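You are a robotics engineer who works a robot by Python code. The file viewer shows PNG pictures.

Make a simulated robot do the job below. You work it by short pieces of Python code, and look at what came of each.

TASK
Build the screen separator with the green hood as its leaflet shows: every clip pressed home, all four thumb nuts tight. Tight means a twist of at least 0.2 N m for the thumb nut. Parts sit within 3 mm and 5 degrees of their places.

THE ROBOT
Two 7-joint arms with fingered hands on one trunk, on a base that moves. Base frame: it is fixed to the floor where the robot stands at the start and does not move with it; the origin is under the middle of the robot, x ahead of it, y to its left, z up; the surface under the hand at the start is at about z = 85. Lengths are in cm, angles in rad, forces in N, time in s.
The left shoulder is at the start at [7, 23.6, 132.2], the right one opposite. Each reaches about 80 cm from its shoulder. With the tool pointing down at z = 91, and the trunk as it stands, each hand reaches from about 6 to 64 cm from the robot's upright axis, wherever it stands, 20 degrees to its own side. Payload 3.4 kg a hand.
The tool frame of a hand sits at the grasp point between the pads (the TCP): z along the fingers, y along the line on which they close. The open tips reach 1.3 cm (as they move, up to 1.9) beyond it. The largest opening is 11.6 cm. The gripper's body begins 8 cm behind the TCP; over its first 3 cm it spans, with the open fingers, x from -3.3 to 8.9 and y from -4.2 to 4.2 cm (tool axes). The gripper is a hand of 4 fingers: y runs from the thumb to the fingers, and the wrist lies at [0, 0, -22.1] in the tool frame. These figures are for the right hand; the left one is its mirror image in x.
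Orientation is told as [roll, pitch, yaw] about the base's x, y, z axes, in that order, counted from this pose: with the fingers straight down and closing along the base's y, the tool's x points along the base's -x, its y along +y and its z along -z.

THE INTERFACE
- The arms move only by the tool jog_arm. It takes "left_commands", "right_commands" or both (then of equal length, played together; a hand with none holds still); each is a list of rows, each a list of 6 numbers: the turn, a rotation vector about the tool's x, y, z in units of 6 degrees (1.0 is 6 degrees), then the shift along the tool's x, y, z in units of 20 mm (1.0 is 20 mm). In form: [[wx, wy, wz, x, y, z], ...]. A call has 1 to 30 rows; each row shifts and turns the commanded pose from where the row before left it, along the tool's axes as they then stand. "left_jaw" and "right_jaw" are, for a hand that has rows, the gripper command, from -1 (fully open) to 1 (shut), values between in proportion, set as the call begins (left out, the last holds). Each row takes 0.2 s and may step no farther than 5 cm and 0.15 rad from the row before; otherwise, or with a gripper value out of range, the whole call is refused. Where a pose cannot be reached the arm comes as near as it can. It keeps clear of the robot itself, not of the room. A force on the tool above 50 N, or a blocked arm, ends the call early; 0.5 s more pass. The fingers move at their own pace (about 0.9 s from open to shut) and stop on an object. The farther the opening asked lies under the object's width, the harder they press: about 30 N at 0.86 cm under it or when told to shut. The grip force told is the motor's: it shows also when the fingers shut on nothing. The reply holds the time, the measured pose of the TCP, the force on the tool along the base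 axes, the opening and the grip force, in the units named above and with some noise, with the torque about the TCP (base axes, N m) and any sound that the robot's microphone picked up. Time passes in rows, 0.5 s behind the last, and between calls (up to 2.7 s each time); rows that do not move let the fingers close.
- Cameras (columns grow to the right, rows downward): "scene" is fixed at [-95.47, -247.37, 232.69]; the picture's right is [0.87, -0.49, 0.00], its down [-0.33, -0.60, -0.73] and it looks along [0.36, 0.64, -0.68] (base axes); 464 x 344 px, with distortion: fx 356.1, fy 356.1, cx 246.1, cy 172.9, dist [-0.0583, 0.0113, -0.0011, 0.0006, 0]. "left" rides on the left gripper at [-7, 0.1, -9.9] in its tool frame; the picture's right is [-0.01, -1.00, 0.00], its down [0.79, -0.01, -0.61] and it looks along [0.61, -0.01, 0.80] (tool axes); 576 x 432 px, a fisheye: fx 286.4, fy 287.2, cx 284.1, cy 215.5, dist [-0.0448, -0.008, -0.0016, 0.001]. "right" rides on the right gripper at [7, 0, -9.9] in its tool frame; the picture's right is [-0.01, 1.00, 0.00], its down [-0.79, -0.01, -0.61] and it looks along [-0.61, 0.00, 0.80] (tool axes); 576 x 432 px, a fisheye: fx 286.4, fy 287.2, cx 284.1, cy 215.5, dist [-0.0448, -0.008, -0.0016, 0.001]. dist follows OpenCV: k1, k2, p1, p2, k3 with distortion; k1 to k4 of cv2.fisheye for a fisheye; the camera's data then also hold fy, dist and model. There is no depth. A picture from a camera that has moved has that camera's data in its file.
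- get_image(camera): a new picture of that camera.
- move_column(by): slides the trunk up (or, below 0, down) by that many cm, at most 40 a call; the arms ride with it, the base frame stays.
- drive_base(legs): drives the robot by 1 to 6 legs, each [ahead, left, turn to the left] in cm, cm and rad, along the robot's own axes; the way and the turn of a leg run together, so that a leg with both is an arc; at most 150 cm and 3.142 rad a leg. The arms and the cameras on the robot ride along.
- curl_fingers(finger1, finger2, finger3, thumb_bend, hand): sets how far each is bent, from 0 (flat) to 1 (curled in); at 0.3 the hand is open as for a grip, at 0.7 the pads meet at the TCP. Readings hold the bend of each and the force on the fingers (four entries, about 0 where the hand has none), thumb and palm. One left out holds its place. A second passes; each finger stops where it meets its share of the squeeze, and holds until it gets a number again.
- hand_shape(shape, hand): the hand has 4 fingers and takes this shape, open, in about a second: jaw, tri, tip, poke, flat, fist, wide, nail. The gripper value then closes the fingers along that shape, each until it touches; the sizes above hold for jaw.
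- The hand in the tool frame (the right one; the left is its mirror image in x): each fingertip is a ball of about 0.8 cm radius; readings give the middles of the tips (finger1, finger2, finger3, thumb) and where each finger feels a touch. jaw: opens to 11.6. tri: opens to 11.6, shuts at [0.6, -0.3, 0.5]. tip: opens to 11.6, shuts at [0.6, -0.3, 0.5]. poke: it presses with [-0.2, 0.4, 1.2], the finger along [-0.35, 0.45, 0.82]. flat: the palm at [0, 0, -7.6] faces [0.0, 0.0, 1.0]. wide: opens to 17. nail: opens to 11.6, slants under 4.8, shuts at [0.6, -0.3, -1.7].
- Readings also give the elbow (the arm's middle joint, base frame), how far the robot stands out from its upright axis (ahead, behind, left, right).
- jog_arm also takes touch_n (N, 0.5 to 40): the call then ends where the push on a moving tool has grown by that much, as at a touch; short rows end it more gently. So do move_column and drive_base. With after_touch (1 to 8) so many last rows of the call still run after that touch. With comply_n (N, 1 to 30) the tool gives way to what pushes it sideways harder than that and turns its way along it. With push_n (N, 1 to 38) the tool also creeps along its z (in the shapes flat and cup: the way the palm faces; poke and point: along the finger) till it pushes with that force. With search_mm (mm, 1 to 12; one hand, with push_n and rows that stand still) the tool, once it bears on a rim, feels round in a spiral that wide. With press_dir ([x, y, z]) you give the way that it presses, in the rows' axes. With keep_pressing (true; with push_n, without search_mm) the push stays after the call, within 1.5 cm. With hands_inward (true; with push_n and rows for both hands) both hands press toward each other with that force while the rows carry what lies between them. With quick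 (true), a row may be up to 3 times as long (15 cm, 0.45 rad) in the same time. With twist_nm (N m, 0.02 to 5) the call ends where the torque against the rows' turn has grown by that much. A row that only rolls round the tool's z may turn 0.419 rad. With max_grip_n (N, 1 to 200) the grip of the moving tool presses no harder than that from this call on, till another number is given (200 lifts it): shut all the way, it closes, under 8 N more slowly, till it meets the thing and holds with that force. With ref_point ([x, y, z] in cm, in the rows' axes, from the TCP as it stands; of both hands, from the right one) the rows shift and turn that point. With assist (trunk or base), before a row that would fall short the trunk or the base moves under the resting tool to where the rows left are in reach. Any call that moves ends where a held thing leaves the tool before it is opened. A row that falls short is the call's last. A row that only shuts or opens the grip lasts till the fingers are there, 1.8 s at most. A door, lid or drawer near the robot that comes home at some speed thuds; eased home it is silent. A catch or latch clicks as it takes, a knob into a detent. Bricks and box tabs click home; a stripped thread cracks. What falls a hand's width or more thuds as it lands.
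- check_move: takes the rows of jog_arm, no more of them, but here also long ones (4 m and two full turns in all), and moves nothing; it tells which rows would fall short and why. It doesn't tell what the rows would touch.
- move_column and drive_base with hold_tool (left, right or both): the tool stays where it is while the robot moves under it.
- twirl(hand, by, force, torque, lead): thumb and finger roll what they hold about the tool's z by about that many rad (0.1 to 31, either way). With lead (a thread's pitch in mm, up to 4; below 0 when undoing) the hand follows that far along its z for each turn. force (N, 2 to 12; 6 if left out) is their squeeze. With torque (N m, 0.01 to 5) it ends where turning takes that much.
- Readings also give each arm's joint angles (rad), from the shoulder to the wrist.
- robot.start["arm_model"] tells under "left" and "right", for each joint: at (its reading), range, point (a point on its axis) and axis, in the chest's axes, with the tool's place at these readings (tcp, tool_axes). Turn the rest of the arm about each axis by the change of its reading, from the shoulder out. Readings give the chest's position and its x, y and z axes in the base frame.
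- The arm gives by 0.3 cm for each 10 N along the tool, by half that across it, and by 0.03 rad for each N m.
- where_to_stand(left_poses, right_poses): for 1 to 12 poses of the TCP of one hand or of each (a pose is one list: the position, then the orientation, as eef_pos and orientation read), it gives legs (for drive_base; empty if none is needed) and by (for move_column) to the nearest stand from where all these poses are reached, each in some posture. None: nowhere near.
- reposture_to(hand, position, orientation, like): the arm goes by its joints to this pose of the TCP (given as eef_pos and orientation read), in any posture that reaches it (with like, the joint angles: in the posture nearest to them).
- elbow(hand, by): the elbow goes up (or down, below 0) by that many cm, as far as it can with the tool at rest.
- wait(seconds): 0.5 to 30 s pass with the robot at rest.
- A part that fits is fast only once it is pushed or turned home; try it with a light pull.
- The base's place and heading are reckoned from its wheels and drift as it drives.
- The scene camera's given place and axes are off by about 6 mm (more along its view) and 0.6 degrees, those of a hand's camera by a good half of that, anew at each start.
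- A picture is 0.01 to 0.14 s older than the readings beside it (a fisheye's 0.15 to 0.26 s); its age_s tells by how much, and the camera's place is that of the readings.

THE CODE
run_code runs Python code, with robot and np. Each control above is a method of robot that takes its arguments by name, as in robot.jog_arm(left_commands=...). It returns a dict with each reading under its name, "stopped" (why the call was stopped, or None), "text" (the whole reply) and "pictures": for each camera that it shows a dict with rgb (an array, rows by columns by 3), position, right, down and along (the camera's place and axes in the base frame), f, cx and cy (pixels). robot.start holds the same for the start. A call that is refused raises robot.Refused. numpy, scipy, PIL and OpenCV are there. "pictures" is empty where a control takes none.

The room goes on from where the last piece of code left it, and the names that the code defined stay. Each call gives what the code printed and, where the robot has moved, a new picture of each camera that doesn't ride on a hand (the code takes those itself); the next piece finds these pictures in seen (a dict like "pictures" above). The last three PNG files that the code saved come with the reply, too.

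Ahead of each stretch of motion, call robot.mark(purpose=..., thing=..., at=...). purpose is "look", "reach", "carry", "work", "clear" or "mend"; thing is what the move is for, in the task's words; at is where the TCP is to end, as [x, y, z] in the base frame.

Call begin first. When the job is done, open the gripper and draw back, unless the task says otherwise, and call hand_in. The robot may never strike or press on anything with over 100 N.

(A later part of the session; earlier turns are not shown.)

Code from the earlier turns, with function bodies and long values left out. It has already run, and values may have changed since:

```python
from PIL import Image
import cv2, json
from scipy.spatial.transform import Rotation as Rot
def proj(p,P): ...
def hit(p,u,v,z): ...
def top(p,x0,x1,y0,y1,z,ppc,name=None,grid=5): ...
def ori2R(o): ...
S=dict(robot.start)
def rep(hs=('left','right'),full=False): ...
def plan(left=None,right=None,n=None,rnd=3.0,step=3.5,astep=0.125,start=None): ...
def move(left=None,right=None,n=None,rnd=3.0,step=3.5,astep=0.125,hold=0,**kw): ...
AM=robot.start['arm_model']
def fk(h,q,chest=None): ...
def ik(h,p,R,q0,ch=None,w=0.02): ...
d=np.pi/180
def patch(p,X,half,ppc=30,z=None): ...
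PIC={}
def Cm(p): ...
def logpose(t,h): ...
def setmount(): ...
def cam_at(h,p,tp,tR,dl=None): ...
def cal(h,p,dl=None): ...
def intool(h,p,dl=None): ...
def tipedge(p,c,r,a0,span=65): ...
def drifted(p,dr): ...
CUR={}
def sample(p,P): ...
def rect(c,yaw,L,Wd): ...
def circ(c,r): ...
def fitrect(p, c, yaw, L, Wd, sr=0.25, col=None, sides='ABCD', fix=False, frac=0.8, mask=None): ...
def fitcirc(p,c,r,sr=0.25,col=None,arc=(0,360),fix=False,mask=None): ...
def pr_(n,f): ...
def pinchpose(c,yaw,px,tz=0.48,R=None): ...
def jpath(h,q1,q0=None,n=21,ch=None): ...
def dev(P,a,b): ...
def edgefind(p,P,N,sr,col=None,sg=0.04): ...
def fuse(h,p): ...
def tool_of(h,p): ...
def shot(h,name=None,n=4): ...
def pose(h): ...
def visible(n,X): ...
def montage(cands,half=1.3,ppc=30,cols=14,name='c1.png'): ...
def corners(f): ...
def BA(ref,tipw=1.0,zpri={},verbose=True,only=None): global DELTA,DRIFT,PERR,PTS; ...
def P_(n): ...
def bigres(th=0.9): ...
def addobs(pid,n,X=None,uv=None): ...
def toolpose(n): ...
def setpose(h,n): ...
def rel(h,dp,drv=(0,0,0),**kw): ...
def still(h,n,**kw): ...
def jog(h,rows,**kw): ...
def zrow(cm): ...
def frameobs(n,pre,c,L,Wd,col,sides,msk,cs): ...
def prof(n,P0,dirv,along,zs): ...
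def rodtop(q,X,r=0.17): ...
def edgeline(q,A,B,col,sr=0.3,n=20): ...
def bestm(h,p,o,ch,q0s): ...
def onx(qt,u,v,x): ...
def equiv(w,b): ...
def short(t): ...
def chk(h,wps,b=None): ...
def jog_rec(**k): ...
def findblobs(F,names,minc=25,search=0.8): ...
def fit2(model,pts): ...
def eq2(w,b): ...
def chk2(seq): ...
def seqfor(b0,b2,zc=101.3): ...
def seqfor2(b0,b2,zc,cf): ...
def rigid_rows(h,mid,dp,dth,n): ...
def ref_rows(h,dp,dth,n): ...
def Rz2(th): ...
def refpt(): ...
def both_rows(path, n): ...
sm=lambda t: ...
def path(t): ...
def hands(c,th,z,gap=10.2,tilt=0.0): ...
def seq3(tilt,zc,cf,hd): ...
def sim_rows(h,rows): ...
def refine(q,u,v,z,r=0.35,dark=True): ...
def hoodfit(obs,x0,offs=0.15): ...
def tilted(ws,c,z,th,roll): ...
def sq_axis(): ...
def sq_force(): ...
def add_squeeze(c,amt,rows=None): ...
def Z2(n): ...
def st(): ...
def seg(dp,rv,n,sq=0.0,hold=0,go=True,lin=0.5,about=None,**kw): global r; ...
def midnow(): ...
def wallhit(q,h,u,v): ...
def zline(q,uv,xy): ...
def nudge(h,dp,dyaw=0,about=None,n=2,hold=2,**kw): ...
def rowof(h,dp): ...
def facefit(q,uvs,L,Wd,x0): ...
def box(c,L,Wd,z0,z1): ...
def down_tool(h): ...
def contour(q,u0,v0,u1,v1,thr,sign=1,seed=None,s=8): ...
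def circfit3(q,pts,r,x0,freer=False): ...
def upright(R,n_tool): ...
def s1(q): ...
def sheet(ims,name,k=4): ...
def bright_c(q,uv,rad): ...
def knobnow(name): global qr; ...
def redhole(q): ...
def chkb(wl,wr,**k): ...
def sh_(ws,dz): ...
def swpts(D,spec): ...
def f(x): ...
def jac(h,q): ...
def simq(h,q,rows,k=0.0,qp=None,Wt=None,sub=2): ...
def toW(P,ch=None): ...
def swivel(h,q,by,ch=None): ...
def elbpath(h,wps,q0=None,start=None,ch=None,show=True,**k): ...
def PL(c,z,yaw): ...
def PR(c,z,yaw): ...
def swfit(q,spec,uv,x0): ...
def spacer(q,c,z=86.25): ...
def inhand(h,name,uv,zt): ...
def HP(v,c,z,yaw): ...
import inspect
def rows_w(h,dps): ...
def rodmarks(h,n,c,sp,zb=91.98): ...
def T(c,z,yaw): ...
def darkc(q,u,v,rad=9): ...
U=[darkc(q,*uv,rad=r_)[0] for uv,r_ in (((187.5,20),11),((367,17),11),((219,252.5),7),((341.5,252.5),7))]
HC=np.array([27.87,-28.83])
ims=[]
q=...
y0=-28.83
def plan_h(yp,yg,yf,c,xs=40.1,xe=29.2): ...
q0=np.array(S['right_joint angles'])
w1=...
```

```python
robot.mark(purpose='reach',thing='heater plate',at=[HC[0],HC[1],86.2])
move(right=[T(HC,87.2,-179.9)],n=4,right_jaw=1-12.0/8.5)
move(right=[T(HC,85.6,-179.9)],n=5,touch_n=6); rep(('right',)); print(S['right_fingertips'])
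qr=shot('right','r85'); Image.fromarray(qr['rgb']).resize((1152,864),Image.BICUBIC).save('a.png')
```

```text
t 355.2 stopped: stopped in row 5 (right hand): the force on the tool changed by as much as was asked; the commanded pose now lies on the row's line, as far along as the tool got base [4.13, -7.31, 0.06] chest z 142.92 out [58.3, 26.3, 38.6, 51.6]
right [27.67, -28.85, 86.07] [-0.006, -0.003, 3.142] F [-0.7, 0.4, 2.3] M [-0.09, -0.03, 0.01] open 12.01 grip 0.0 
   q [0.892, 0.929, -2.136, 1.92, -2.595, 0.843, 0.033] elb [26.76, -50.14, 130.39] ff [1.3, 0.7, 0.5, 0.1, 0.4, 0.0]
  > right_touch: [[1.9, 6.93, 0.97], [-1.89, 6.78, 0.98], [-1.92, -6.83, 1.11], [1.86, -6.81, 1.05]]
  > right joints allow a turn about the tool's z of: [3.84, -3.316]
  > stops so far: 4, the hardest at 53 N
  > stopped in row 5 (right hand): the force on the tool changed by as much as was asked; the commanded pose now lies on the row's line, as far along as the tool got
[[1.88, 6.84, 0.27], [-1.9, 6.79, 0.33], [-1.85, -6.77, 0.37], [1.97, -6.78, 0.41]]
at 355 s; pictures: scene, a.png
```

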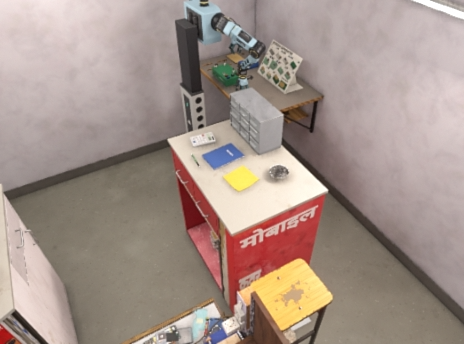

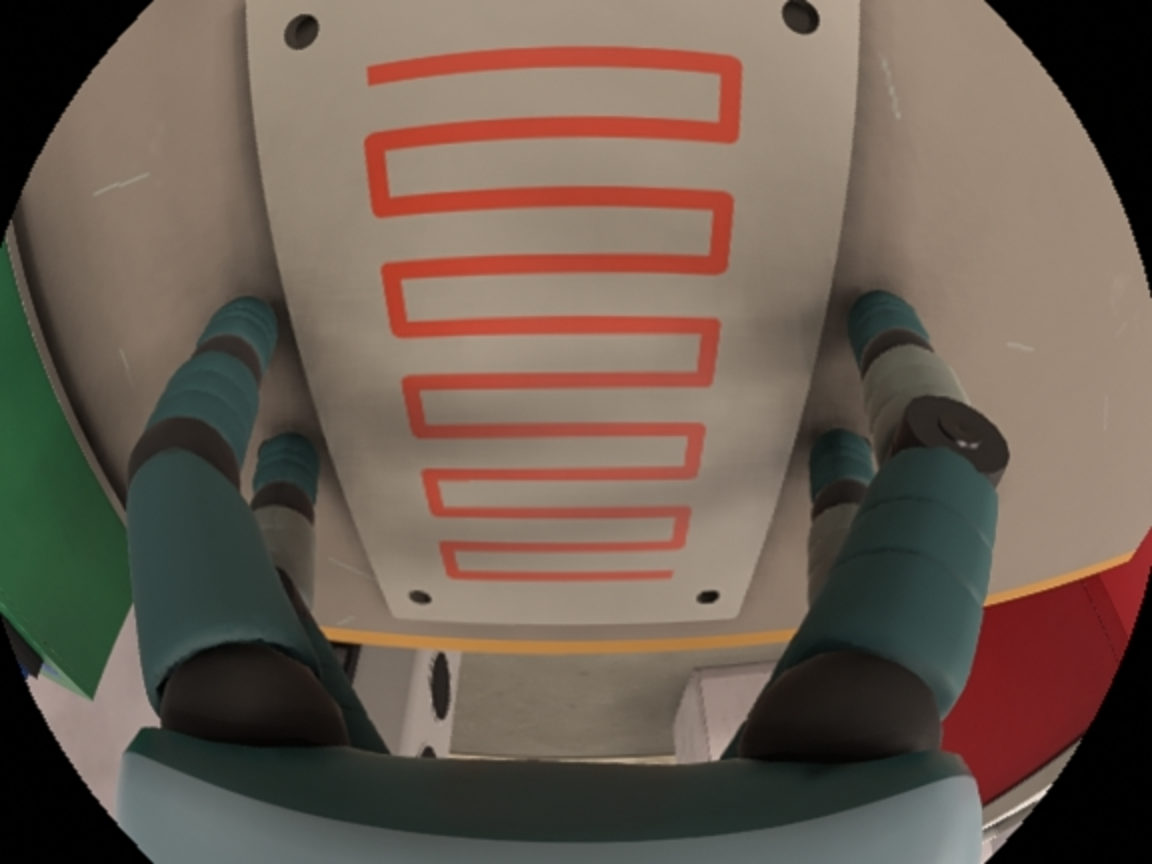

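```python
from scipy.optimize import least_squares
def platefit(h,name,uvs,rads=(13,13,7,7),show=True):
    p=PIC[name][2]; qt=intool(h,p); U=np.array([darkc(p,*uv,rad=r_)[0] if r_ else uv for uv,r_ in zip(uvs,rads)])
    s=1 if h=='right' else -1
    M=np.array([[s*7.69,-s*4.4,0],[s*7.69,s*4.4,0],[-s*7.69,-s*4.4,0],[-s*7.69,s*4.4,0]])
    f=lambda x:(proj(qt,M@Rot.from_rotvec(x[3:]).as_matrix().T+x[:3])-U).ravel()
    r_=least_squares(f,[0,0,0.7,0,0,0])
    if show: print(name,'centre',r_.x[:3].round(2),'rot',r_.x[3:].round(4),'res',np.abs(r_.fun).max().round(2),'uv',U.round(1).tolist())
    return r_.x,U
x,Uh=platefit('right','r85',[(150.5,15.5),(400,8),(210,298.5),(354,298.5)])
x,_=platefit('right','r84',U,rads=(0,0,0,0)); print(toolpose('r84')[0],toolpose('r85')[0])
```

```text
r85 centre [ 0.21 -0.03  0.65] rot [-0.0056  0.0016 -0.0029] res 0.07 uv [[150.4, 15.4], [399.9, 7.8], [209.7, 298.2], [353.6, 298.1]]
r84 centre [-0.04 -0.1   4.96] rot [ 0.004  -0.0034  0.006 ] res 0.11 uv [[187.1, 20.3], [366.7, 17.1], [218.7, 252.5], [341.2, 252.0]]
[ 27.92536488 -28.90856509  90.34983507] [ 27.77003379 -28.91436752  86.11424205]
at 355 s; pictures: none, as the robot has not moved
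```

```python
robot.mark(purpose='reach',thing='heater plate',at=[27.8,-28.85,86.0])
still('right',4,push_n=14); rep(('right',)); print(S['right_fingertips'])
still('right',5,push_n=14,right_jaw=1,max_grip_n=22); rep(('right',)); print(S['right_fingertips'],S['right_bend'])
qr=shot('right','r86'); Image.fromarray(qr['rgb']).resize((1152,864),Image.BICUBIC).save('a.png')
x,Uh=platefit('right','r86',Uh)
```

```text
t 356.7 stopped: None base [4.13, -7.31, 0.06] chest z 142.96 out [58.3, 26.3, 38.6, 51.4]
right [27.5, -28.8, 85.76] [-0.004, -0.002, 3.14] F [-0.1, -2.1, 12.2] M [-0.1, 0.03, -0.02] open 12.21 grip 0.6 
   q [0.888, 0.923, -2.135, 1.913, -2.599, 0.841, 0.035] elb [26.86, -49.91, 130.41] ff [2.9, 3.8, 2.3, 0.0, 3.4, 0.0]
  > right_touch: [[1.86, 6.89, 0.92], [-1.91, 6.86, 0.89], [-1.96, -6.93, 0.99], [1.94, -6.8, 1.03]]
  > right joints allow a turn about the tool's z of: [3.84, -3.316]
  > stops so far: 4, the hardest at 53 N
[[1.88, 6.84, 0.27], [-1.91, 6.88, 0.27], [-1.9, -6.88, 0.22], [1.87, -6.72, 0.24]]
t 358.1 stopped: None base [4.13, -7.31, 0.06] chest z 142.91 out [58.2, 26.3, 38.7, 51.4]
right [27.78, -28.74, 86.18] [-0.006, -0.004, -3.142] F [-0.3, -0.4, 13.2] M [-0.06, 0.01, 0.04] open 10.88 grip 22.5 
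   q [0.892, 0.929, -2.135, 1.923, -2.595, 0.845, 0.031] elb [26.8, -50.14, 130.41] ff [18.5, 19.0, 17.7, 0.0, 19.3, 0.1]
  > right_touch: [[1.86, 5.69, 0.68], [-1.89, 5.71, 0.68], [-1.96, -5.53, 0.85], [1.88, -5.49, 0.66]]
  > right joints allow a turn about the tool's z of: [3.84, -3.316]
  > stops so far: 4, the hardest at 53 N
[[1.87, 6.25, 0.53], [-1.84, 6.23, 0.53], [-1.89, -5.98, 0.58], [1.93, -6.04, 0.49]] [0.33, 0.33, 0.34, 0.33]
r86 centre [0.2  0.11 0.76] rot [-0.0057  0.0009 -0.0011] res 0.1 uv [[155.2, 14.6], [402.3, 9.2], [211.8, 296.9], [355.1, 296.7]]
at 358 s; pictures: scene, a.png
```

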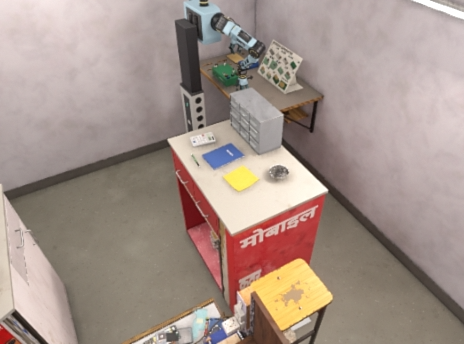

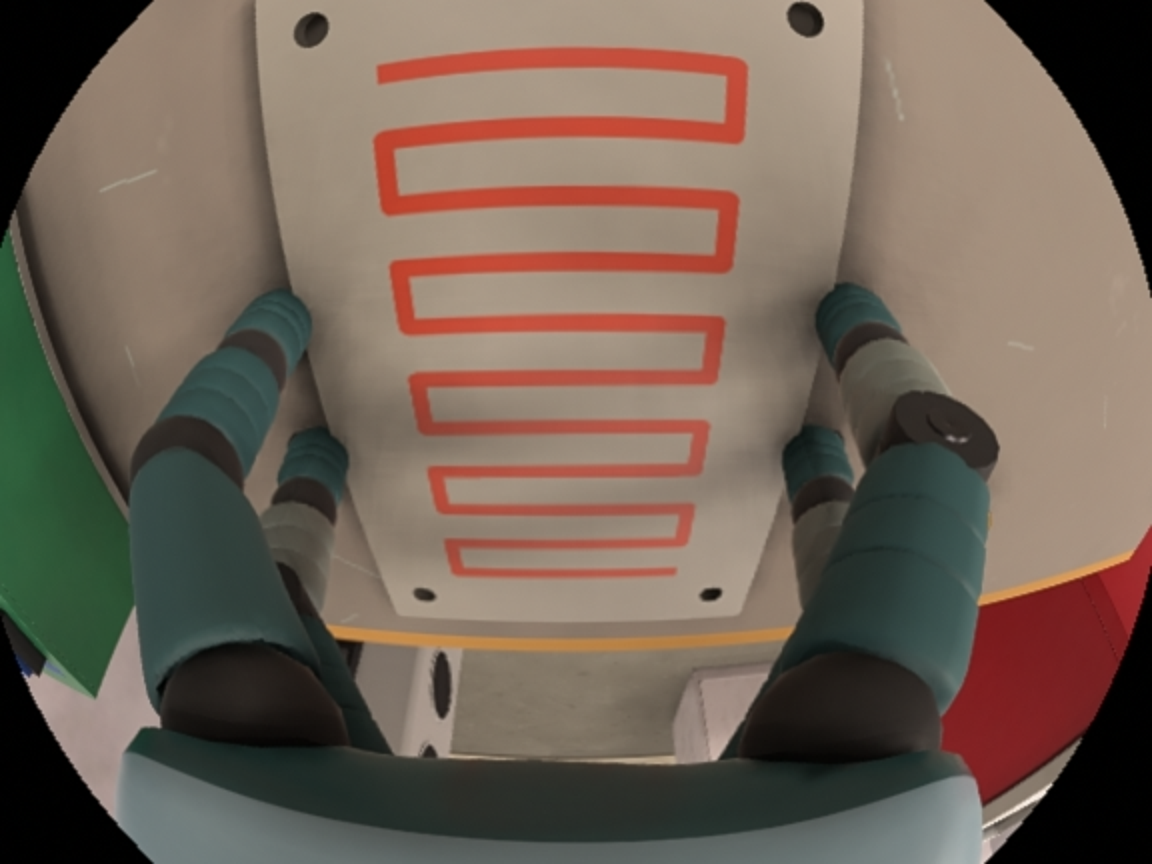

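```python
robot.mark(purpose='carry',thing='heater plate',at=[27.8,-28.8,87.2])
jog('right',rows_w('right',[[0,0,0.4],[0,0,0.5],[0,0,0.5],[0,0,0],[0,0,0],[0,0,0],[0,0,0]])); rep(('right',)); print(S['right_fingertips'],S['right_bend'])
qr=shot('right','r87'); Image.fromarray(qr['rgb']).resize((1152,864),Image.BICUBIC).save('a.png')
x,Uh=platefit('right','r87',Uh)
```

```text
t 359.3 stopped: stopped in row 5 (right hand): the held thing left the tool; the commanded pose is now the measured one base [4.13, -7.31, 0.06] chest z 142.92 out [58.3, 26.3, 38.6, 52.0]
right [27.71, -29.12, 87.1] [-0.005, -0.004, 3.142] F [-0.1, -0.5, -0.7] M [0.01, 0.0, -0.01] open 1.6 grip 21.8 
   q [0.906, 0.96, -2.133, 1.963, -2.592, 0.862, 0.023] elb [26.82, -50.53, 130.75] ff [0.0, 0.0, 0.0, 0.0, 0.0, 0.0]
  > right joints allow a turn about the tool's z of: [3.84, -3.316]
  > stops so far: 4, the hardest at 53 N
  > stopped in row 5 (right hand): the held thing left the tool; the commanded pose is now the measured one
[[1.92, -0.02, -0.12], [-1.92, 0.47, -0.04], [-1.92, -0.49, -0.02], [1.8, -0.99, 0.13]] [0.75, 0.72, 0.72, 0.65]
r87 centre [-0.05  0.02  1.31] rot [-0.0467 -0.0504 -0.0176] res 7.5 uv [[162.9, 25.9], [390.6, 13.5], [206.7, 294.1], [361.7, 297.3]]
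at 360 s; pictures: scene, a.png
```

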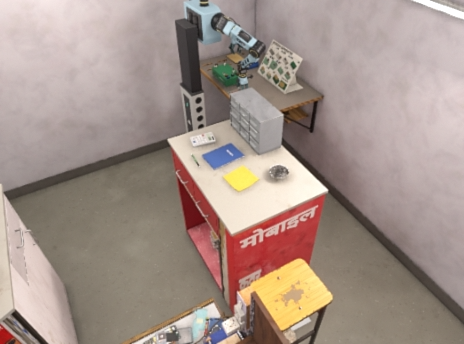

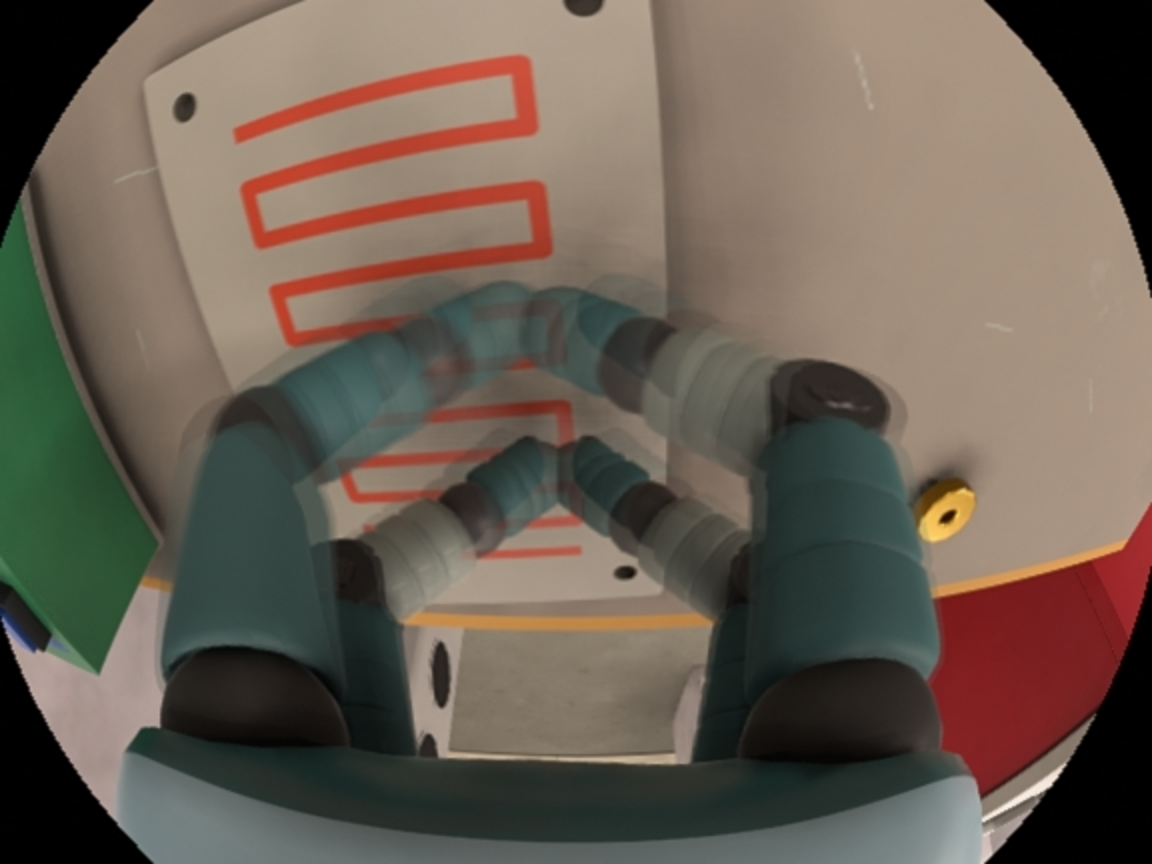

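```python
qr=shot('right','r87'); q=P_('r87'); print(S['right_opening'],toolpose('r87')[0])
top(q,14,40,-45,-11,85.42,35,'a.png')
u1=darkc(q,92,53.5,11)[0]; u4=darkc(q,312.5,286.5,7)[0]
h1=hit(q,*u1,85.42); h4=hit(q,*u4,85.42); print(h1,h4,np.linalg.norm(h1-h4),np.hypot(8.8,15.38))
HC=(h1+h4)[:2]/2; a=np.arctan2(*(h1-h4)[1::-1])-np.arctan2(8.8,15.38); print(HC,a/d)
print('N3',hit(q,473,256,85.85))
```

```text
1.6 [ 27.7427571  -29.12007103  87.11747028]
[ 34.87029884 -20.88305084  85.42      ] [ 20.24863977 -31.01945258  85.42      ] 17.791558500351485 17.719604961736593
[ 27.5594693  -25.95125171] 4.954500742293727
N3 [ 22.72963249 -41.70830735  85.85      ]
at 360 s; pictures: a.png
```

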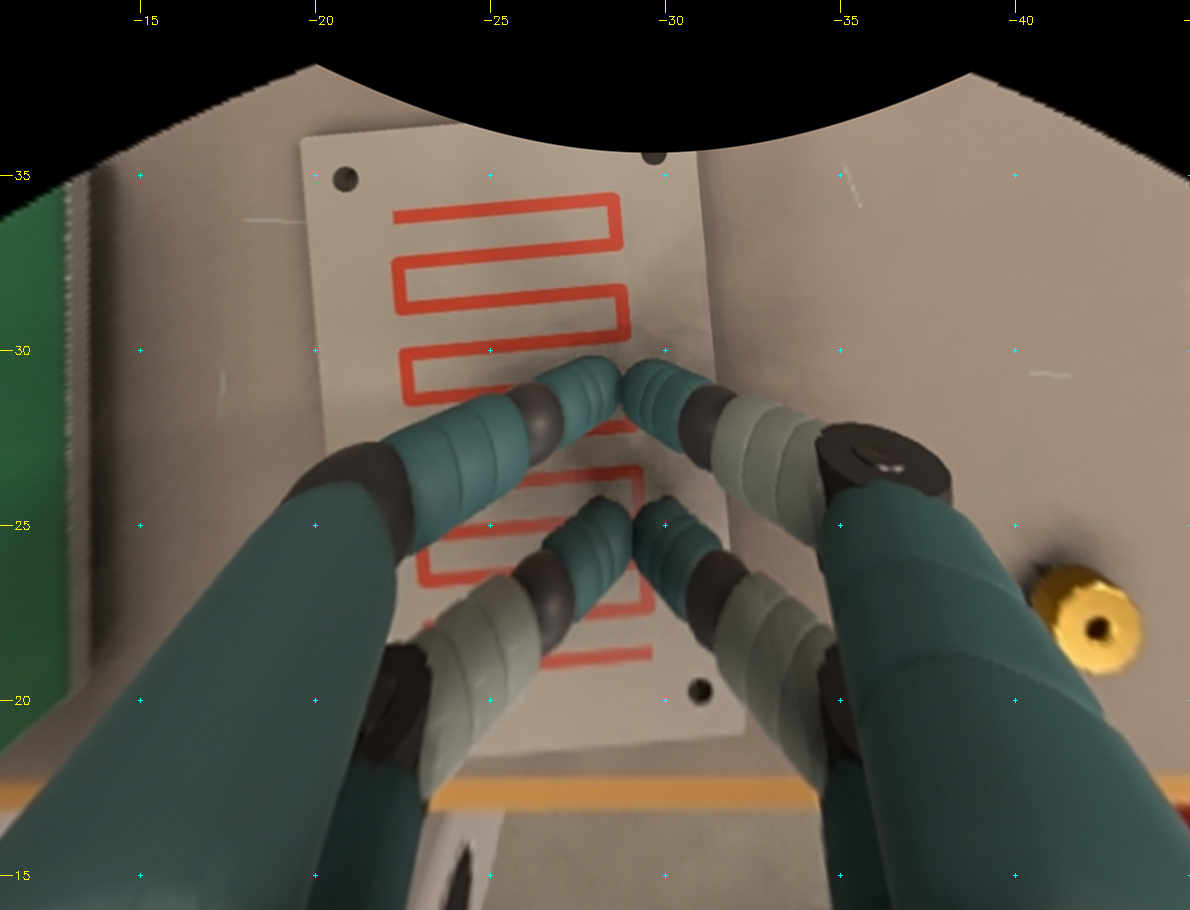

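```python
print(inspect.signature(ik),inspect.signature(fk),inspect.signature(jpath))
rg=np.array(AM['right']['range']); print(rg.round(2))
q0=np.array(S['right_joint angles'])
def iks(h,P,R,q,lim=True):
    rg=np.array(AM[h]['range'])
    def f(qq):
        p,Rr,_=fk(h,qq); return np.r_[(p-P),Rot.from_matrix(Rr@R.T).as_rotvec()*30,0.01*(qq-q)]
    r_=least_squares(f,np.clip(q,rg[:,0]+.03,rg[:,1]-.03),bounds=(rg[:,0]+.02,rg[:,1]-.02)); return r_.x,np.abs(r_.fun[:6]).max()
def bestmargin(h,P,R,q):
    rg=np.array(AM[h]['range'])
    def f(qq):
        p,Rr,_=fk(h,qq); m=np.minimum(qq-rg[:,0],rg[:,1]-qq)
        return np.r_[(p-P)*3,Rot.from_matrix(Rr@R.T).as_rotvec()*100,np.exp(-m*8)*0.1]
    r_=least_squares(f,q); qq=r_.x; m=np.minimum(qq-rg[:,0],rg[:,1]-qq)
    return qq.round(2),m.min().round(2),m.argmin()+1,toW([jac(h,qq)[3][3]],None).round(1)
for y in (-26,-23,-21.5,-20.3):
    for x in (13.4,):
        print(y,x,bestmargin('right',*T([x,y],85.7,-180),q0))
print('unflipped')
for yaw in (0,-180):
  for qq in ([-0.3,0.5,0.3,2,0,-1.0,0],[0.3,0.9,-1.2,2,0,-1.0,2.5],[0.3,0.9,-1.2,2,0,-1.0,-1]):
    print(yaw,bestmargin('right',*T([13.4,-26],85.7,yaw),np.array(qq,float)))
```

```text
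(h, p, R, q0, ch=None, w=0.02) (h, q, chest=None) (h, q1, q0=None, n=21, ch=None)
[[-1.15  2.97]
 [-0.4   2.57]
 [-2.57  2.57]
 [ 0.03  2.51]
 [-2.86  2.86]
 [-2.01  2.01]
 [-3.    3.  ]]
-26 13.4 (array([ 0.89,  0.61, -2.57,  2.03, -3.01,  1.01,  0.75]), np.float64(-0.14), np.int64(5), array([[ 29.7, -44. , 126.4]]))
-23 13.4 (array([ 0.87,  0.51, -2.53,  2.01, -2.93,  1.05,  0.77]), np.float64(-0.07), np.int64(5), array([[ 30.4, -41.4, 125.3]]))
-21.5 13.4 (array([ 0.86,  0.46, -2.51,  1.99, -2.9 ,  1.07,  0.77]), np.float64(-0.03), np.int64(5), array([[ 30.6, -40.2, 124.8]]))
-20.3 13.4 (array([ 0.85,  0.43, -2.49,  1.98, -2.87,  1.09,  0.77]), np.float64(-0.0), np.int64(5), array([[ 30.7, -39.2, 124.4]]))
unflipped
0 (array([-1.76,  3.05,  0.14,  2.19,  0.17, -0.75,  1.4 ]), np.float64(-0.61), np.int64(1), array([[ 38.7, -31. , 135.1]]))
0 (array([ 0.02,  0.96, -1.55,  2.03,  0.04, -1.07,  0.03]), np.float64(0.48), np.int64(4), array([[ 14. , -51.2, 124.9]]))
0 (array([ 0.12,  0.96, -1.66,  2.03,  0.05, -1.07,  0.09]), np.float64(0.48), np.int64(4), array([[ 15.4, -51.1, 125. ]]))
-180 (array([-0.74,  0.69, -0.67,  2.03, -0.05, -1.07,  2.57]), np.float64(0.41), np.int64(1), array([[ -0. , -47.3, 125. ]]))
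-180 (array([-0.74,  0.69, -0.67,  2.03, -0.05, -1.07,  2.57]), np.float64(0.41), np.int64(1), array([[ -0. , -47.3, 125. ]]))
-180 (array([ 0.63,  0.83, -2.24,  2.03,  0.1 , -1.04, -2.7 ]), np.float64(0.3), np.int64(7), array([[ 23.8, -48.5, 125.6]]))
at 360 s; pictures: none, as the robot has not moved
```

```python
def TP(c,z,yaw,pit):
    R=ori2R([0,0,yaw*d]); return (np.array([c[0],c[1],z],float), R@Rot.from_rotvec([0,pit,0]).as_matrix())
print(TP([0,0],0,-180,0.1)[1][:,2].round(2))
ax=np.array([np.cos(4.95*d),np.sin(4.95*d)]); g0=HC+2.8*ax
sg=-1 if TP([0,0],0,-180,0.1)[1][0,2]>0 else 1
for yy,pit in ((-23,0.08),(-23,0.12),(-23,0.16),(-25,0.16)):
    w1=[T(g0,88,-175.05),T(g0,86.1,-175.05),T([20.4,yy],86.1,-180),T([17,yy],86.3,-180),TP([13.3,yy],85.75,-180,sg*pit),TP([13.3,yy],89,-180,sg*pit)]
    print(yy,pit,chk('right',w1)); elbpath('right',w1[:-1])
```

```text
[ 0.1  0.  -1. ]
-23 0.08 OK
  elbow max y -46.7 end [ 24.5 -46.7 124.3] q [ 0.61  0.75 -2.17  2.   -2.87  1.07  0.37] margin -0.04 j5
-23 0.12 OK
  elbow max y -46.6 end [ 24.8 -46.6 124.5] q [ 0.63  0.75 -2.17  2.   -2.81  1.04  0.33] margin -0.04 j5
-23 0.16 OK
  elbow max y -46.6 end [ 25.2 -46.6 124.7] q [ 0.65  0.75 -2.16  1.99 -2.73  1.02  0.29] margin -0.01 j5
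-25 0.16 OK
  elbow max y -47.9 end [ 24.7 -48.  125.7] q [ 0.66  0.81 -2.18  2.   -2.76  0.98  0.27] margin -0.04 j5
at 360 s; pictures: scene
```

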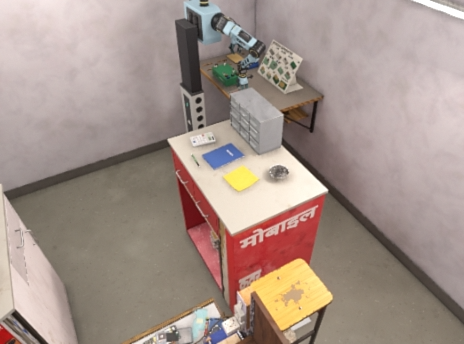

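```python
robot.mark(purpose='mend',thing='heater plate (to slide it over the table edge)',at=[g0[0],g0[1],86.2])
pr,Rr=pose('right')
move(right=[(pr+[0.3,0.3,0.5],Rr),T(g0,87.6,-175.05)],n=6,rnd=1,right_jaw=1-12.5/8.5,max_grip_n=8); rep(('right',))
qr=shot('right','r88'); Image.fromarray(qr['rgb']).resize((1152,864),Image.BICUBIC).save('a.png')
```

```text
t 361.8 stopped: None base [4.13, -7.31, 0.06] chest z 142.93 out [58.3, 26.3, 38.6, 49.8]
right [30.27, -25.63, 87.48] [0.0, 0.001, -3.06] F [1.6, -0.1, -1.2] M [0.02, 0.01, 0.0] open 12.61 grip 0.1 
   q [0.946, 0.843, -2.101, 1.92, -2.498, 0.918, -0.056] elb [28.98, -48.34, 129.67] ff [0.0, 0.0, 0.1, 0.0, 0.1, 0.0]
  > right joints allow a turn about the tool's z of: [3.84, -3.316]
  > stops so far: 4, the hardest at 53 N
at 362 s; pictures: scene, a.png
```

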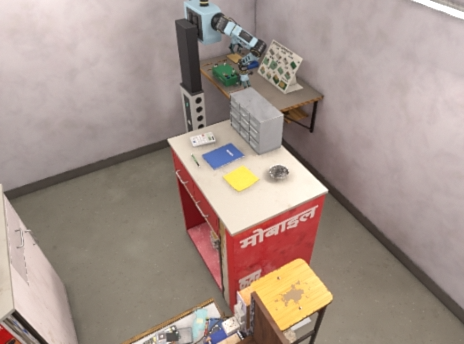

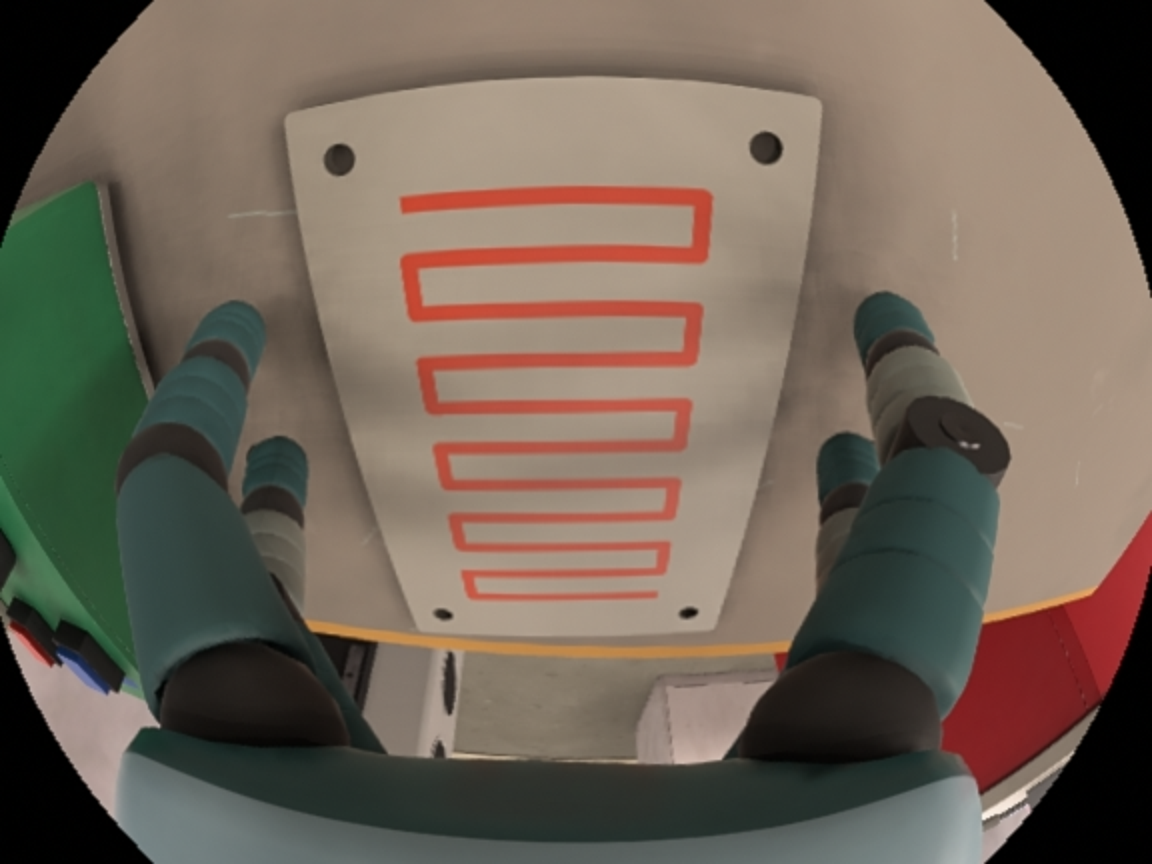

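```python
x,Uh=platefit('right','r88',[(169.5,79.5),(383,74),(221.5,307),(344,306)],rads=(12,12,7,7))
move(right=[T(g0,86.1,-175.0)],n=3)
still('right',5,push_n=5,right_jaw=1-10.3/8.5,max_grip_n=8); rep(('right',)); print(S['right_fingertips'])
qr=shot('right','r89'); Image.fromarray(qr['rgb']).resize((1152,864),Image.BICUBIC).save('a.png')
```

```text
r88 centre [-2.71 -0.04  2.05] rot [-0.0009 -0.0003 -0.0062] res 0.1 uv [[169.3, 79.5], [382.7, 73.6], [221.2, 306.8], [343.8, 306.0]]
t 365.5 stopped: None base [4.13, -7.31, 0.06] chest z 142.91 out [58.3, 26.3, 38.7, 49.2]
right [30.46, -25.7, 86.32] [-0.001, 0.001, -3.051] F [0.6, 2.1, 4.5] M [0.0, 0.03, 0.06] open 10.38 grip 3.1 
   q [0.92, 0.815, -2.101, 1.861, -2.503, 0.888, -0.066] elb [28.91, -47.78, 129.26] ff [2.5, 4.4, 3.1, 0.0, 3.6, 0.0]
  > right_touch: [[1.88, 5.96, 0.96], [-1.93, 5.72, 0.71], [-1.88, -5.51, 0.77], [1.94, -5.5, 0.71]]
  > right joints allow a turn about the tool's z of: [3.84, -3.316]
  > stops so far: 4, the hardest at 53 N
[[1.89, 6.39, 0.52], [-1.91, 6.25, 0.47], [-1.97, -6.1, 0.41], [1.89, -5.96, 0.37]]
at 365 s; pictures: scene, a.png
```

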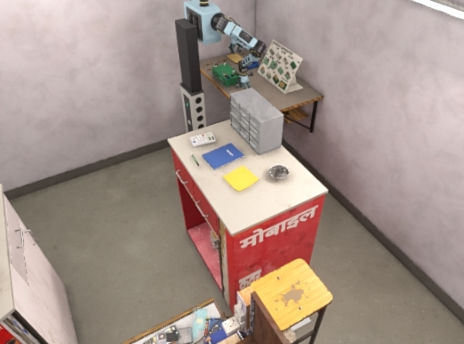

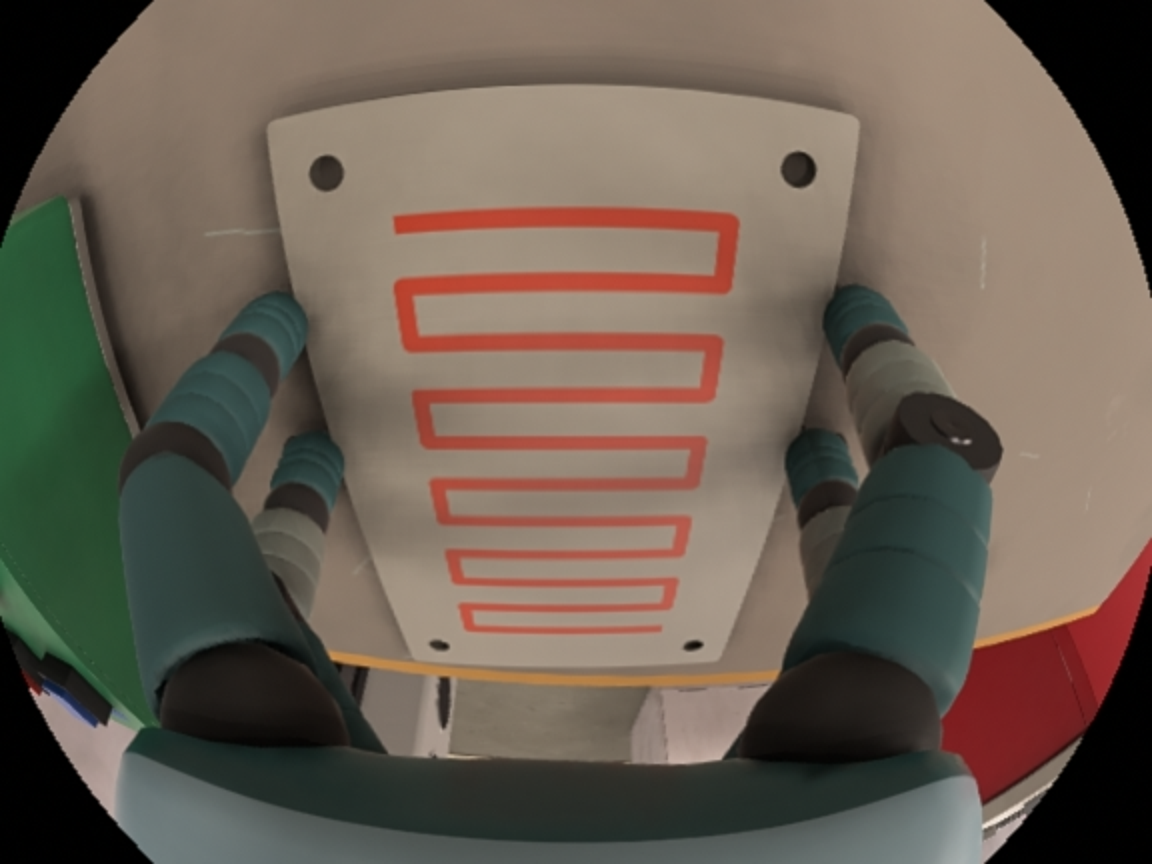

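```python
x,Uh=platefit('right','r89',[(163,86.5),(399,84.5),(219.5,322.5),(346.5,322.5)],rads=(13,13,6,6))
pr,Rr=pose('right')
robot.mark(purpose='work',thing='heater plate (slide it over the table edge)',at=[20.6,-23.5,86.3])
move(right=[T([17.8-x[0],-23.5],pr[2],-180)],n=10,push_n=4); rep(('right',))
qr=shot('right','r90'); Image.fromarray(qr['rgb']).resize((1152,864),Image.BICUBIC).save('a.png')
x,Uh=platefit('right','r90',Uh,rads=(13,13,6,6)); tp,tR=toolpose('r90'); print(tp+tR@x[:3])
```

```text
r89 centre [-2.81  0.1   0.75] rot [ 0.0001 -0.0013  0.0076] res 0.11 uv [[162.8, 86.2], [399.0, 84.4], [219.3, 322.2], [346.2, 322.4]]
t 368.1 stopped: None base [4.13, -7.31, 0.06] chest z 142.91 out [58.3, 26.3, 38.6, 48.8]
right [20.64, -23.42, 86.07] [0.0, -0.001, -3.139] F [2.0, -0.9, 4.6] M [-0.04, -0.05, 0.06] open 10.59 grip 5.0 
   q [0.702, 0.805, -2.096, 2.0, -2.808, 1.038, 0.253] elb [25.85, -47.85, 125.94] ff [2.2, 4.7, 2.9, 0.0, 3.5, 0.0]
  > right_touch: [[1.87, 5.89, 0.77], [-2.0, 5.76, 0.78], [-1.84, -5.4, 0.66], [1.92, -5.41, 0.63]]
  > right joints allow a turn about the tool's z of: [2.967, -3.665]
  > stops so far: 4, the hardest at 53 N
r90 centre [-2.75  0.14  0.76] rot [ 0.0014 -0.0009  0.01  ] res 0.09 uv [[164.0, 84.2], [400.4, 83.3], [219.4, 321.7], [346.7, 321.7]]
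[ 17.93947552 -23.62484099  85.38958187]
at 368 s; pictures: scene, a.png
```

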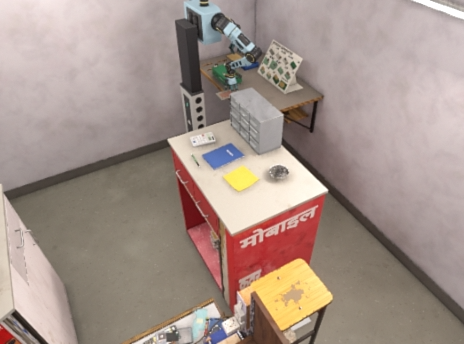

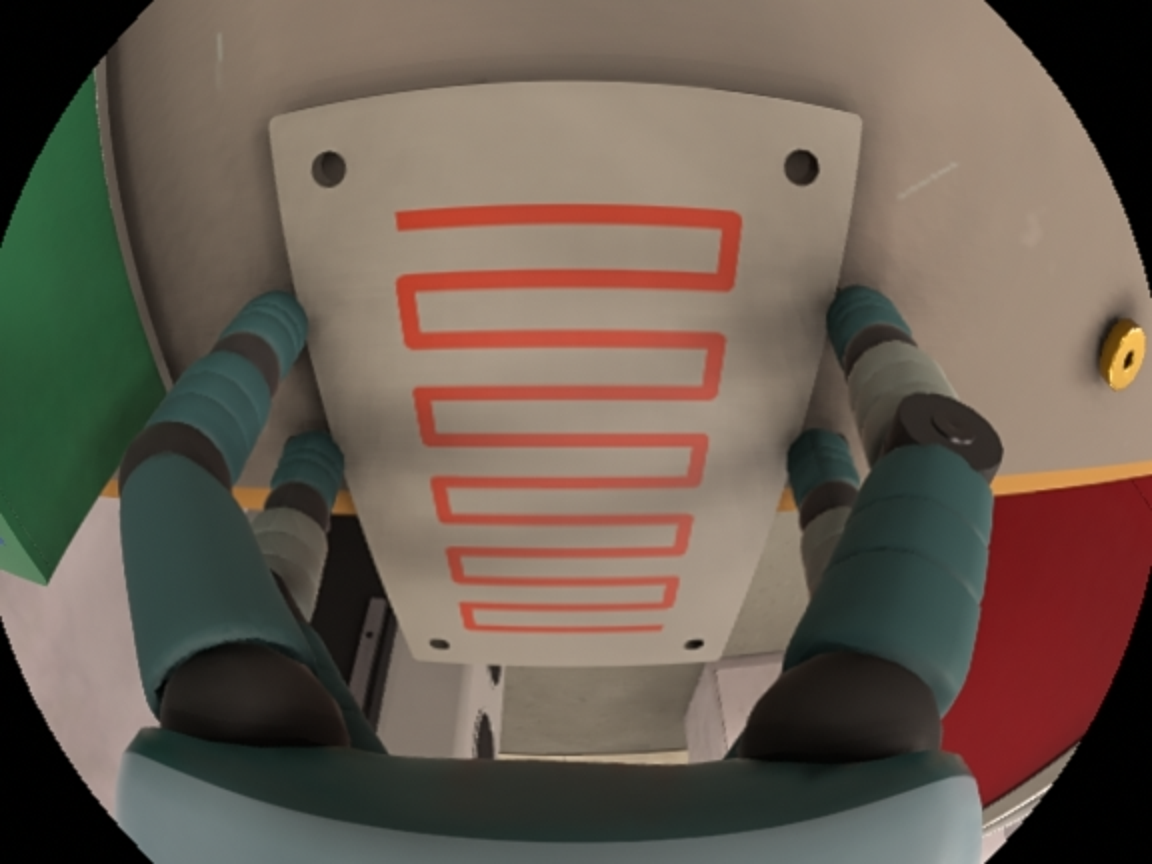

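```python
pr,Rr=pose('right'); CUR['right']=(pr-[0.03,0,0.13],Rr,S['time'])
yy=-23.62; yw=-180.4
w=[(pr+[0,0,0.35],Rr),TP([18,yy],86.8,yw,sg*0.08),TP([13.35,yy],86.8,yw,sg*0.13),TP([13.35,yy],85.78,yw,sg*0.13)]
print(chk('right',w)); elbpath('right',w)
robot.mark(purpose='reach',thing='heater plate (its overhang)',at=list(w[-1][0]))
c=plan(right=w,n=9,rnd=0.4)['right_commands']
jog('right',[[0.]*6]*2+c+[[0.]*6]*2,right_jaw=1-12.8/8.5,max_grip_n=200); rep(('right',)); print(S['right_fingertips'])
qr=shot('right','r91'); Image.fromarray(qr['rgb']).resize((1152,864),Image.BICUBIC).save('a.png')
```

```text
OK
  elbow max y -47.6 end [ 24.3 -47.6 124.9] q [ 0.61  0.79 -2.14  2.01 -2.8   1.03  0.29] margin 0.05 j5
t 372.6 stopped: None base [4.13, -7.31, 0.06] chest z 142.91 out [58.3, 26.3, 38.6, 48.7]
right [13.2, -23.78, 85.81] [0.0, -0.126, 3.137] F [-0.3, 0.6, 0.0] M [0.01, -0.01, -0.03] open 12.67 grip 0.0 
   q [0.593, 0.796, -2.122, 2.005, -2.815, 1.031, 0.286] elb [24.05, -47.76, 124.81] ff [0.0, 0.0, 0.1, 0.0, 0.1, 0.0]
  > right joints allow a turn about the tool's z of: [2.967, -3.665]
  > stops so far: 4, the hardest at 53 N
[[1.86, 7.23, 0.18], [-2.02, 7.17, 0.06], [-1.82, -7.2, 0.15], [1.84, -7.23, 0.24]]
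at 373 s; pictures: scene, a.png
```

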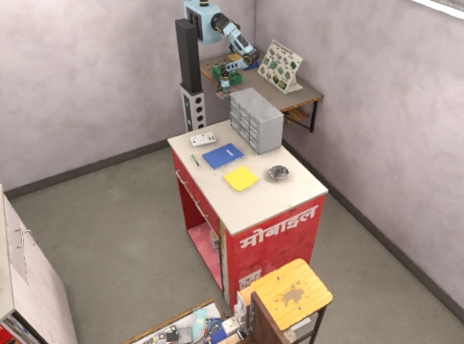

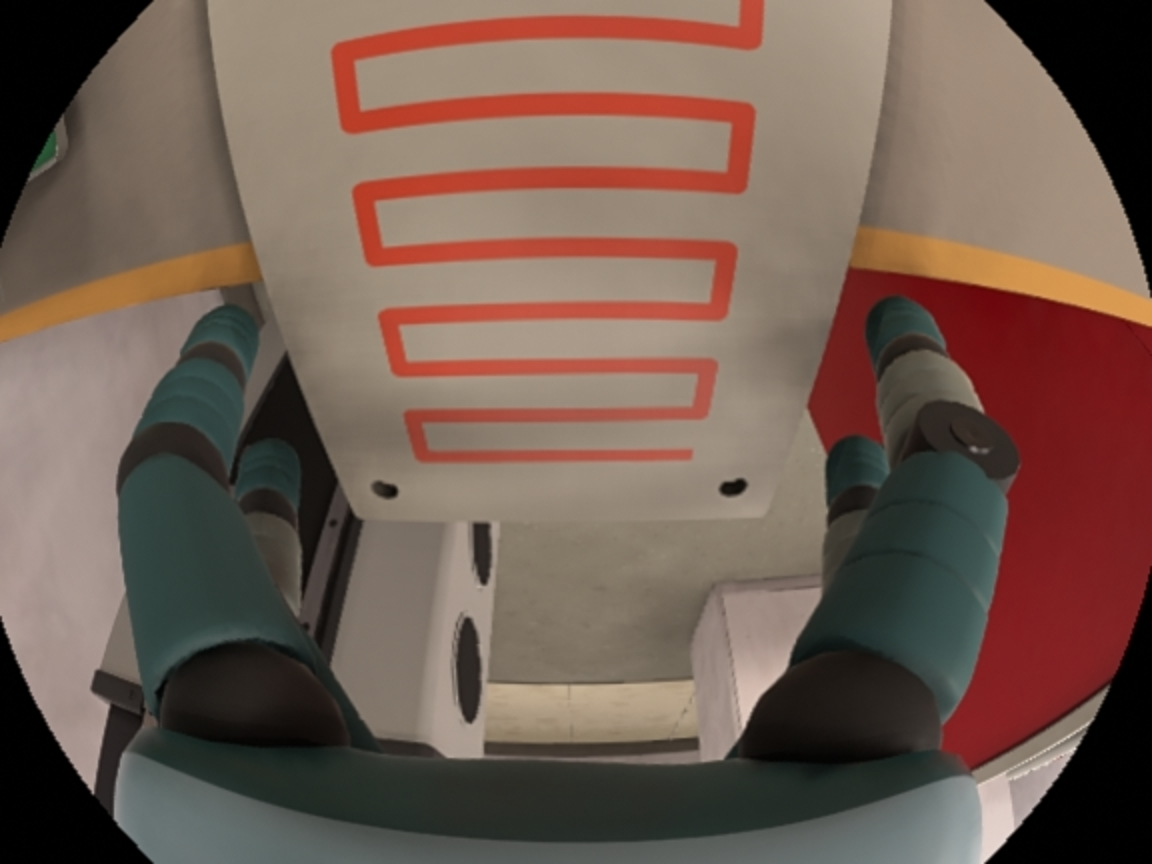

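```python
from scipy.ndimage import map_coordinates,gaussian_filter
def redness(p,s):
    im=p['rgb'].astype(float); r_=(im[...,0]-im[...,1])/(im[...,0]+im[...,1]+1); return gaussian_filter(np.clip((r_-0.06)/0.38,0,1.2),s)
def samp(im,uv): return map_coordinates(im,[uv[:,1],uv[:,0]],order=1,mode='nearest')
gu,gv=np.meshgrid(np.arange(-7,7,0.07),np.arange(-3.6,3.6,0.07)); G=np.c_[gu.ravel(),gv.ravel(),0*gu.ravel()]
def place(x,M): return M@Rot.from_rotvec(x[3:]).as_matrix().T+x[:3]
x88,_=platefit('right','r88',[(169.5,79.5),(383,74),(221.5,307),(344,306)],rads=(12,12,7,7),show=False)
p=PIC['r88'][2]; TPL=samp(redness(p,0.6),proj(intool('right',p),place(x88,G)))
def meander(name,x0,show=True,tool=True,h='right',mask=None):
    p=PIC[name][2]; qt=intool(h,p) if tool else P_(name); x=np.array(x0,float)
    for s in (3,1.5,0.7):
        im=redness(p,s); T2=gaussian_filter(TPL.reshape(gu.shape),max(s-0.6,0.01)*0.05/0.07).ravel()
        uv=proj(qt,place(x,G)); ok=(uv[:,1]>6)&(uv[:,1]<330)
        r_=least_squares(lambda x:samp(im,proj(qt,place(x,G[ok])))-T2[ok],x,x_scale=[1,1,1,.1,.1,.1],diff_step=None,loss='soft_l1',f_scale=0.2); x=r_.x
    if show: print(name,'centre',x[:3].round(2),'rot',x[3:].round(4),'rms',np.sqrt((r_.fun**2).mean()).round(3))
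    return x
meander('r90',[-2.7,0.1,0.75,0,0,0])
tp,tR=toolpose('r91'); Rp=ori2R([0,0,-180.4*d]); x0=np.r_[tR.T@(np.array([17.94,-23.62,85.4])-tp),Rot.from_matrix(tR.T@Rp).as_rotvec()]; print(x0.round(3))
xh=meander('r91',x0)
Rp=Rot.from_rotvec(xh[3:]).as_matrix()
for px in (1.9,-1.9): print('tip in plate frame',(Rp.T@(np.array([px,0,0.53])-xh[:3])).round(2))
MH=np.array([[7.69,-4.4,0],[7.69,4.4,0],[-7.69,-4.4,0],[-7.69,4.4,0]]); print(proj(intool('right',PIC['r91'][2]),place(xh,MH[2:])))
```

```text
r90 centre [-2.75  0.14  0.76] rot [-0.0011 -0.0014  0.0097] rms 0.029
[ 4.725 -0.183 -0.2   -0.001  0.124  0.002]
r91 centre [ 4.62 -0.05 -0.2 ] rot [-0.0001  0.1267 -0.0001] rms 0.138
tip in plate frame [-2.79  0.05  0.38]
tip in plate frame [-6.56  0.05 -0.1 ]
[[192.13509173 244.11814843]
 [366.51558186 243.13400413]]
at 373 s; pictures: none, as the robot has not moved
```

```python
robot.mark(purpose='reach',thing='heater plate (its overhang)',at=S['right_eef_pos'])
still('right',5,right_jaw=1,max_grip_n=20); rep(('right',)); print(S['right_fingertips'])
qr=shot('right','r92'); xh=meander('r92',xh)
robot.mark(purpose='carry',thing='heater plate',at=[13.5,-23.7,87])
jog('right',rows_w('right',[[0.1,0,0.5],[0.2,0,0.7],[0,0,0],[0,0,0],[0,0,0],[0,0,0]])); rep(('right',)); print(S['right_fingertips'])
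qr=shot('right','r93'); Image.fromarray(qr['rgb']).resize((1152,864),Image.BICUBIC).save('a.png'); xh=meander('r93',xh)
```

```text
t 374.6 stopped: None base [4.13, -7.31, 0.06] chest z 142.91 out [58.3, 26.3, 38.7, 48.6]
right [13.21, -23.75, 85.85] [0.004, -0.126, 3.137] F [-0.4, 0.8, 0.8] M [-0.1, 0.0, 0.02] open 10.68 grip 19.6 
   q [0.595, 0.794, -2.122, 2.007, -2.813, 1.037, 0.286] elb [23.93, -47.78, 124.84] ff [19.3, 17.9, 16.9, 0.0, 21.7, 0.0]
  > right_touch: [[1.87, 5.65, 0.09], [-1.81, 5.64, 0.61], [-1.77, -5.5, 0.52], [1.91, -5.6, 0.08]]
  > right joints allow a turn about the tool's z of: [2.967, -3.665]
  > stops so far: 4, the hardest at 53 N
[[1.88, 6.22, 0.47], [-1.92, 6.11, 0.45], [-1.89, -5.98, 0.53], [1.74, -6.06, 0.44]]
r92 centre [ 4.65  0.04 -0.29] rot [ 0.0002  0.1418 -0.0052] rms 0.137
t 375.8 stopped: None base [4.13, -7.31, 0.06] chest z 142.9 out [58.3, 26.3, 38.6, 49.2]
right [13.43, -23.79, 86.9] [-0.001, -0.127, 3.137] F [-0.8, -0.6, -1.6] M [0.02, 0.11, -0.02] open 10.68 grip 20.2 
   q [0.613, 0.82, -2.119, 2.058, -2.803, 1.059, 0.278] elb [23.81, -48.22, 125.41] ff [19.4, 17.9, 16.6, 0.1, 21.2, 0.0]
  > right_touch: [[1.86, 5.57, 0.19], [-1.74, 5.69, 0.51], [-1.78, -5.37, 0.58], [1.94, -5.63, 0.07]]
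  > right joints allow a turn about the tool's z of: [2.967, -3.665]
  > stops so far: 4, the hardest at 53 N
[[1.88, 6.22, 0.47], [-1.92, 6.11, 0.45], [-1.89, -5.98, 0.53], [1.74, -6.06, 0.44]]
r93 centre [ 4.66  0.05 -0.19] rot [ 0.0036  0.1277 -0.0047] rms 0.136
at 376 s; pictures: scene, a.png
```

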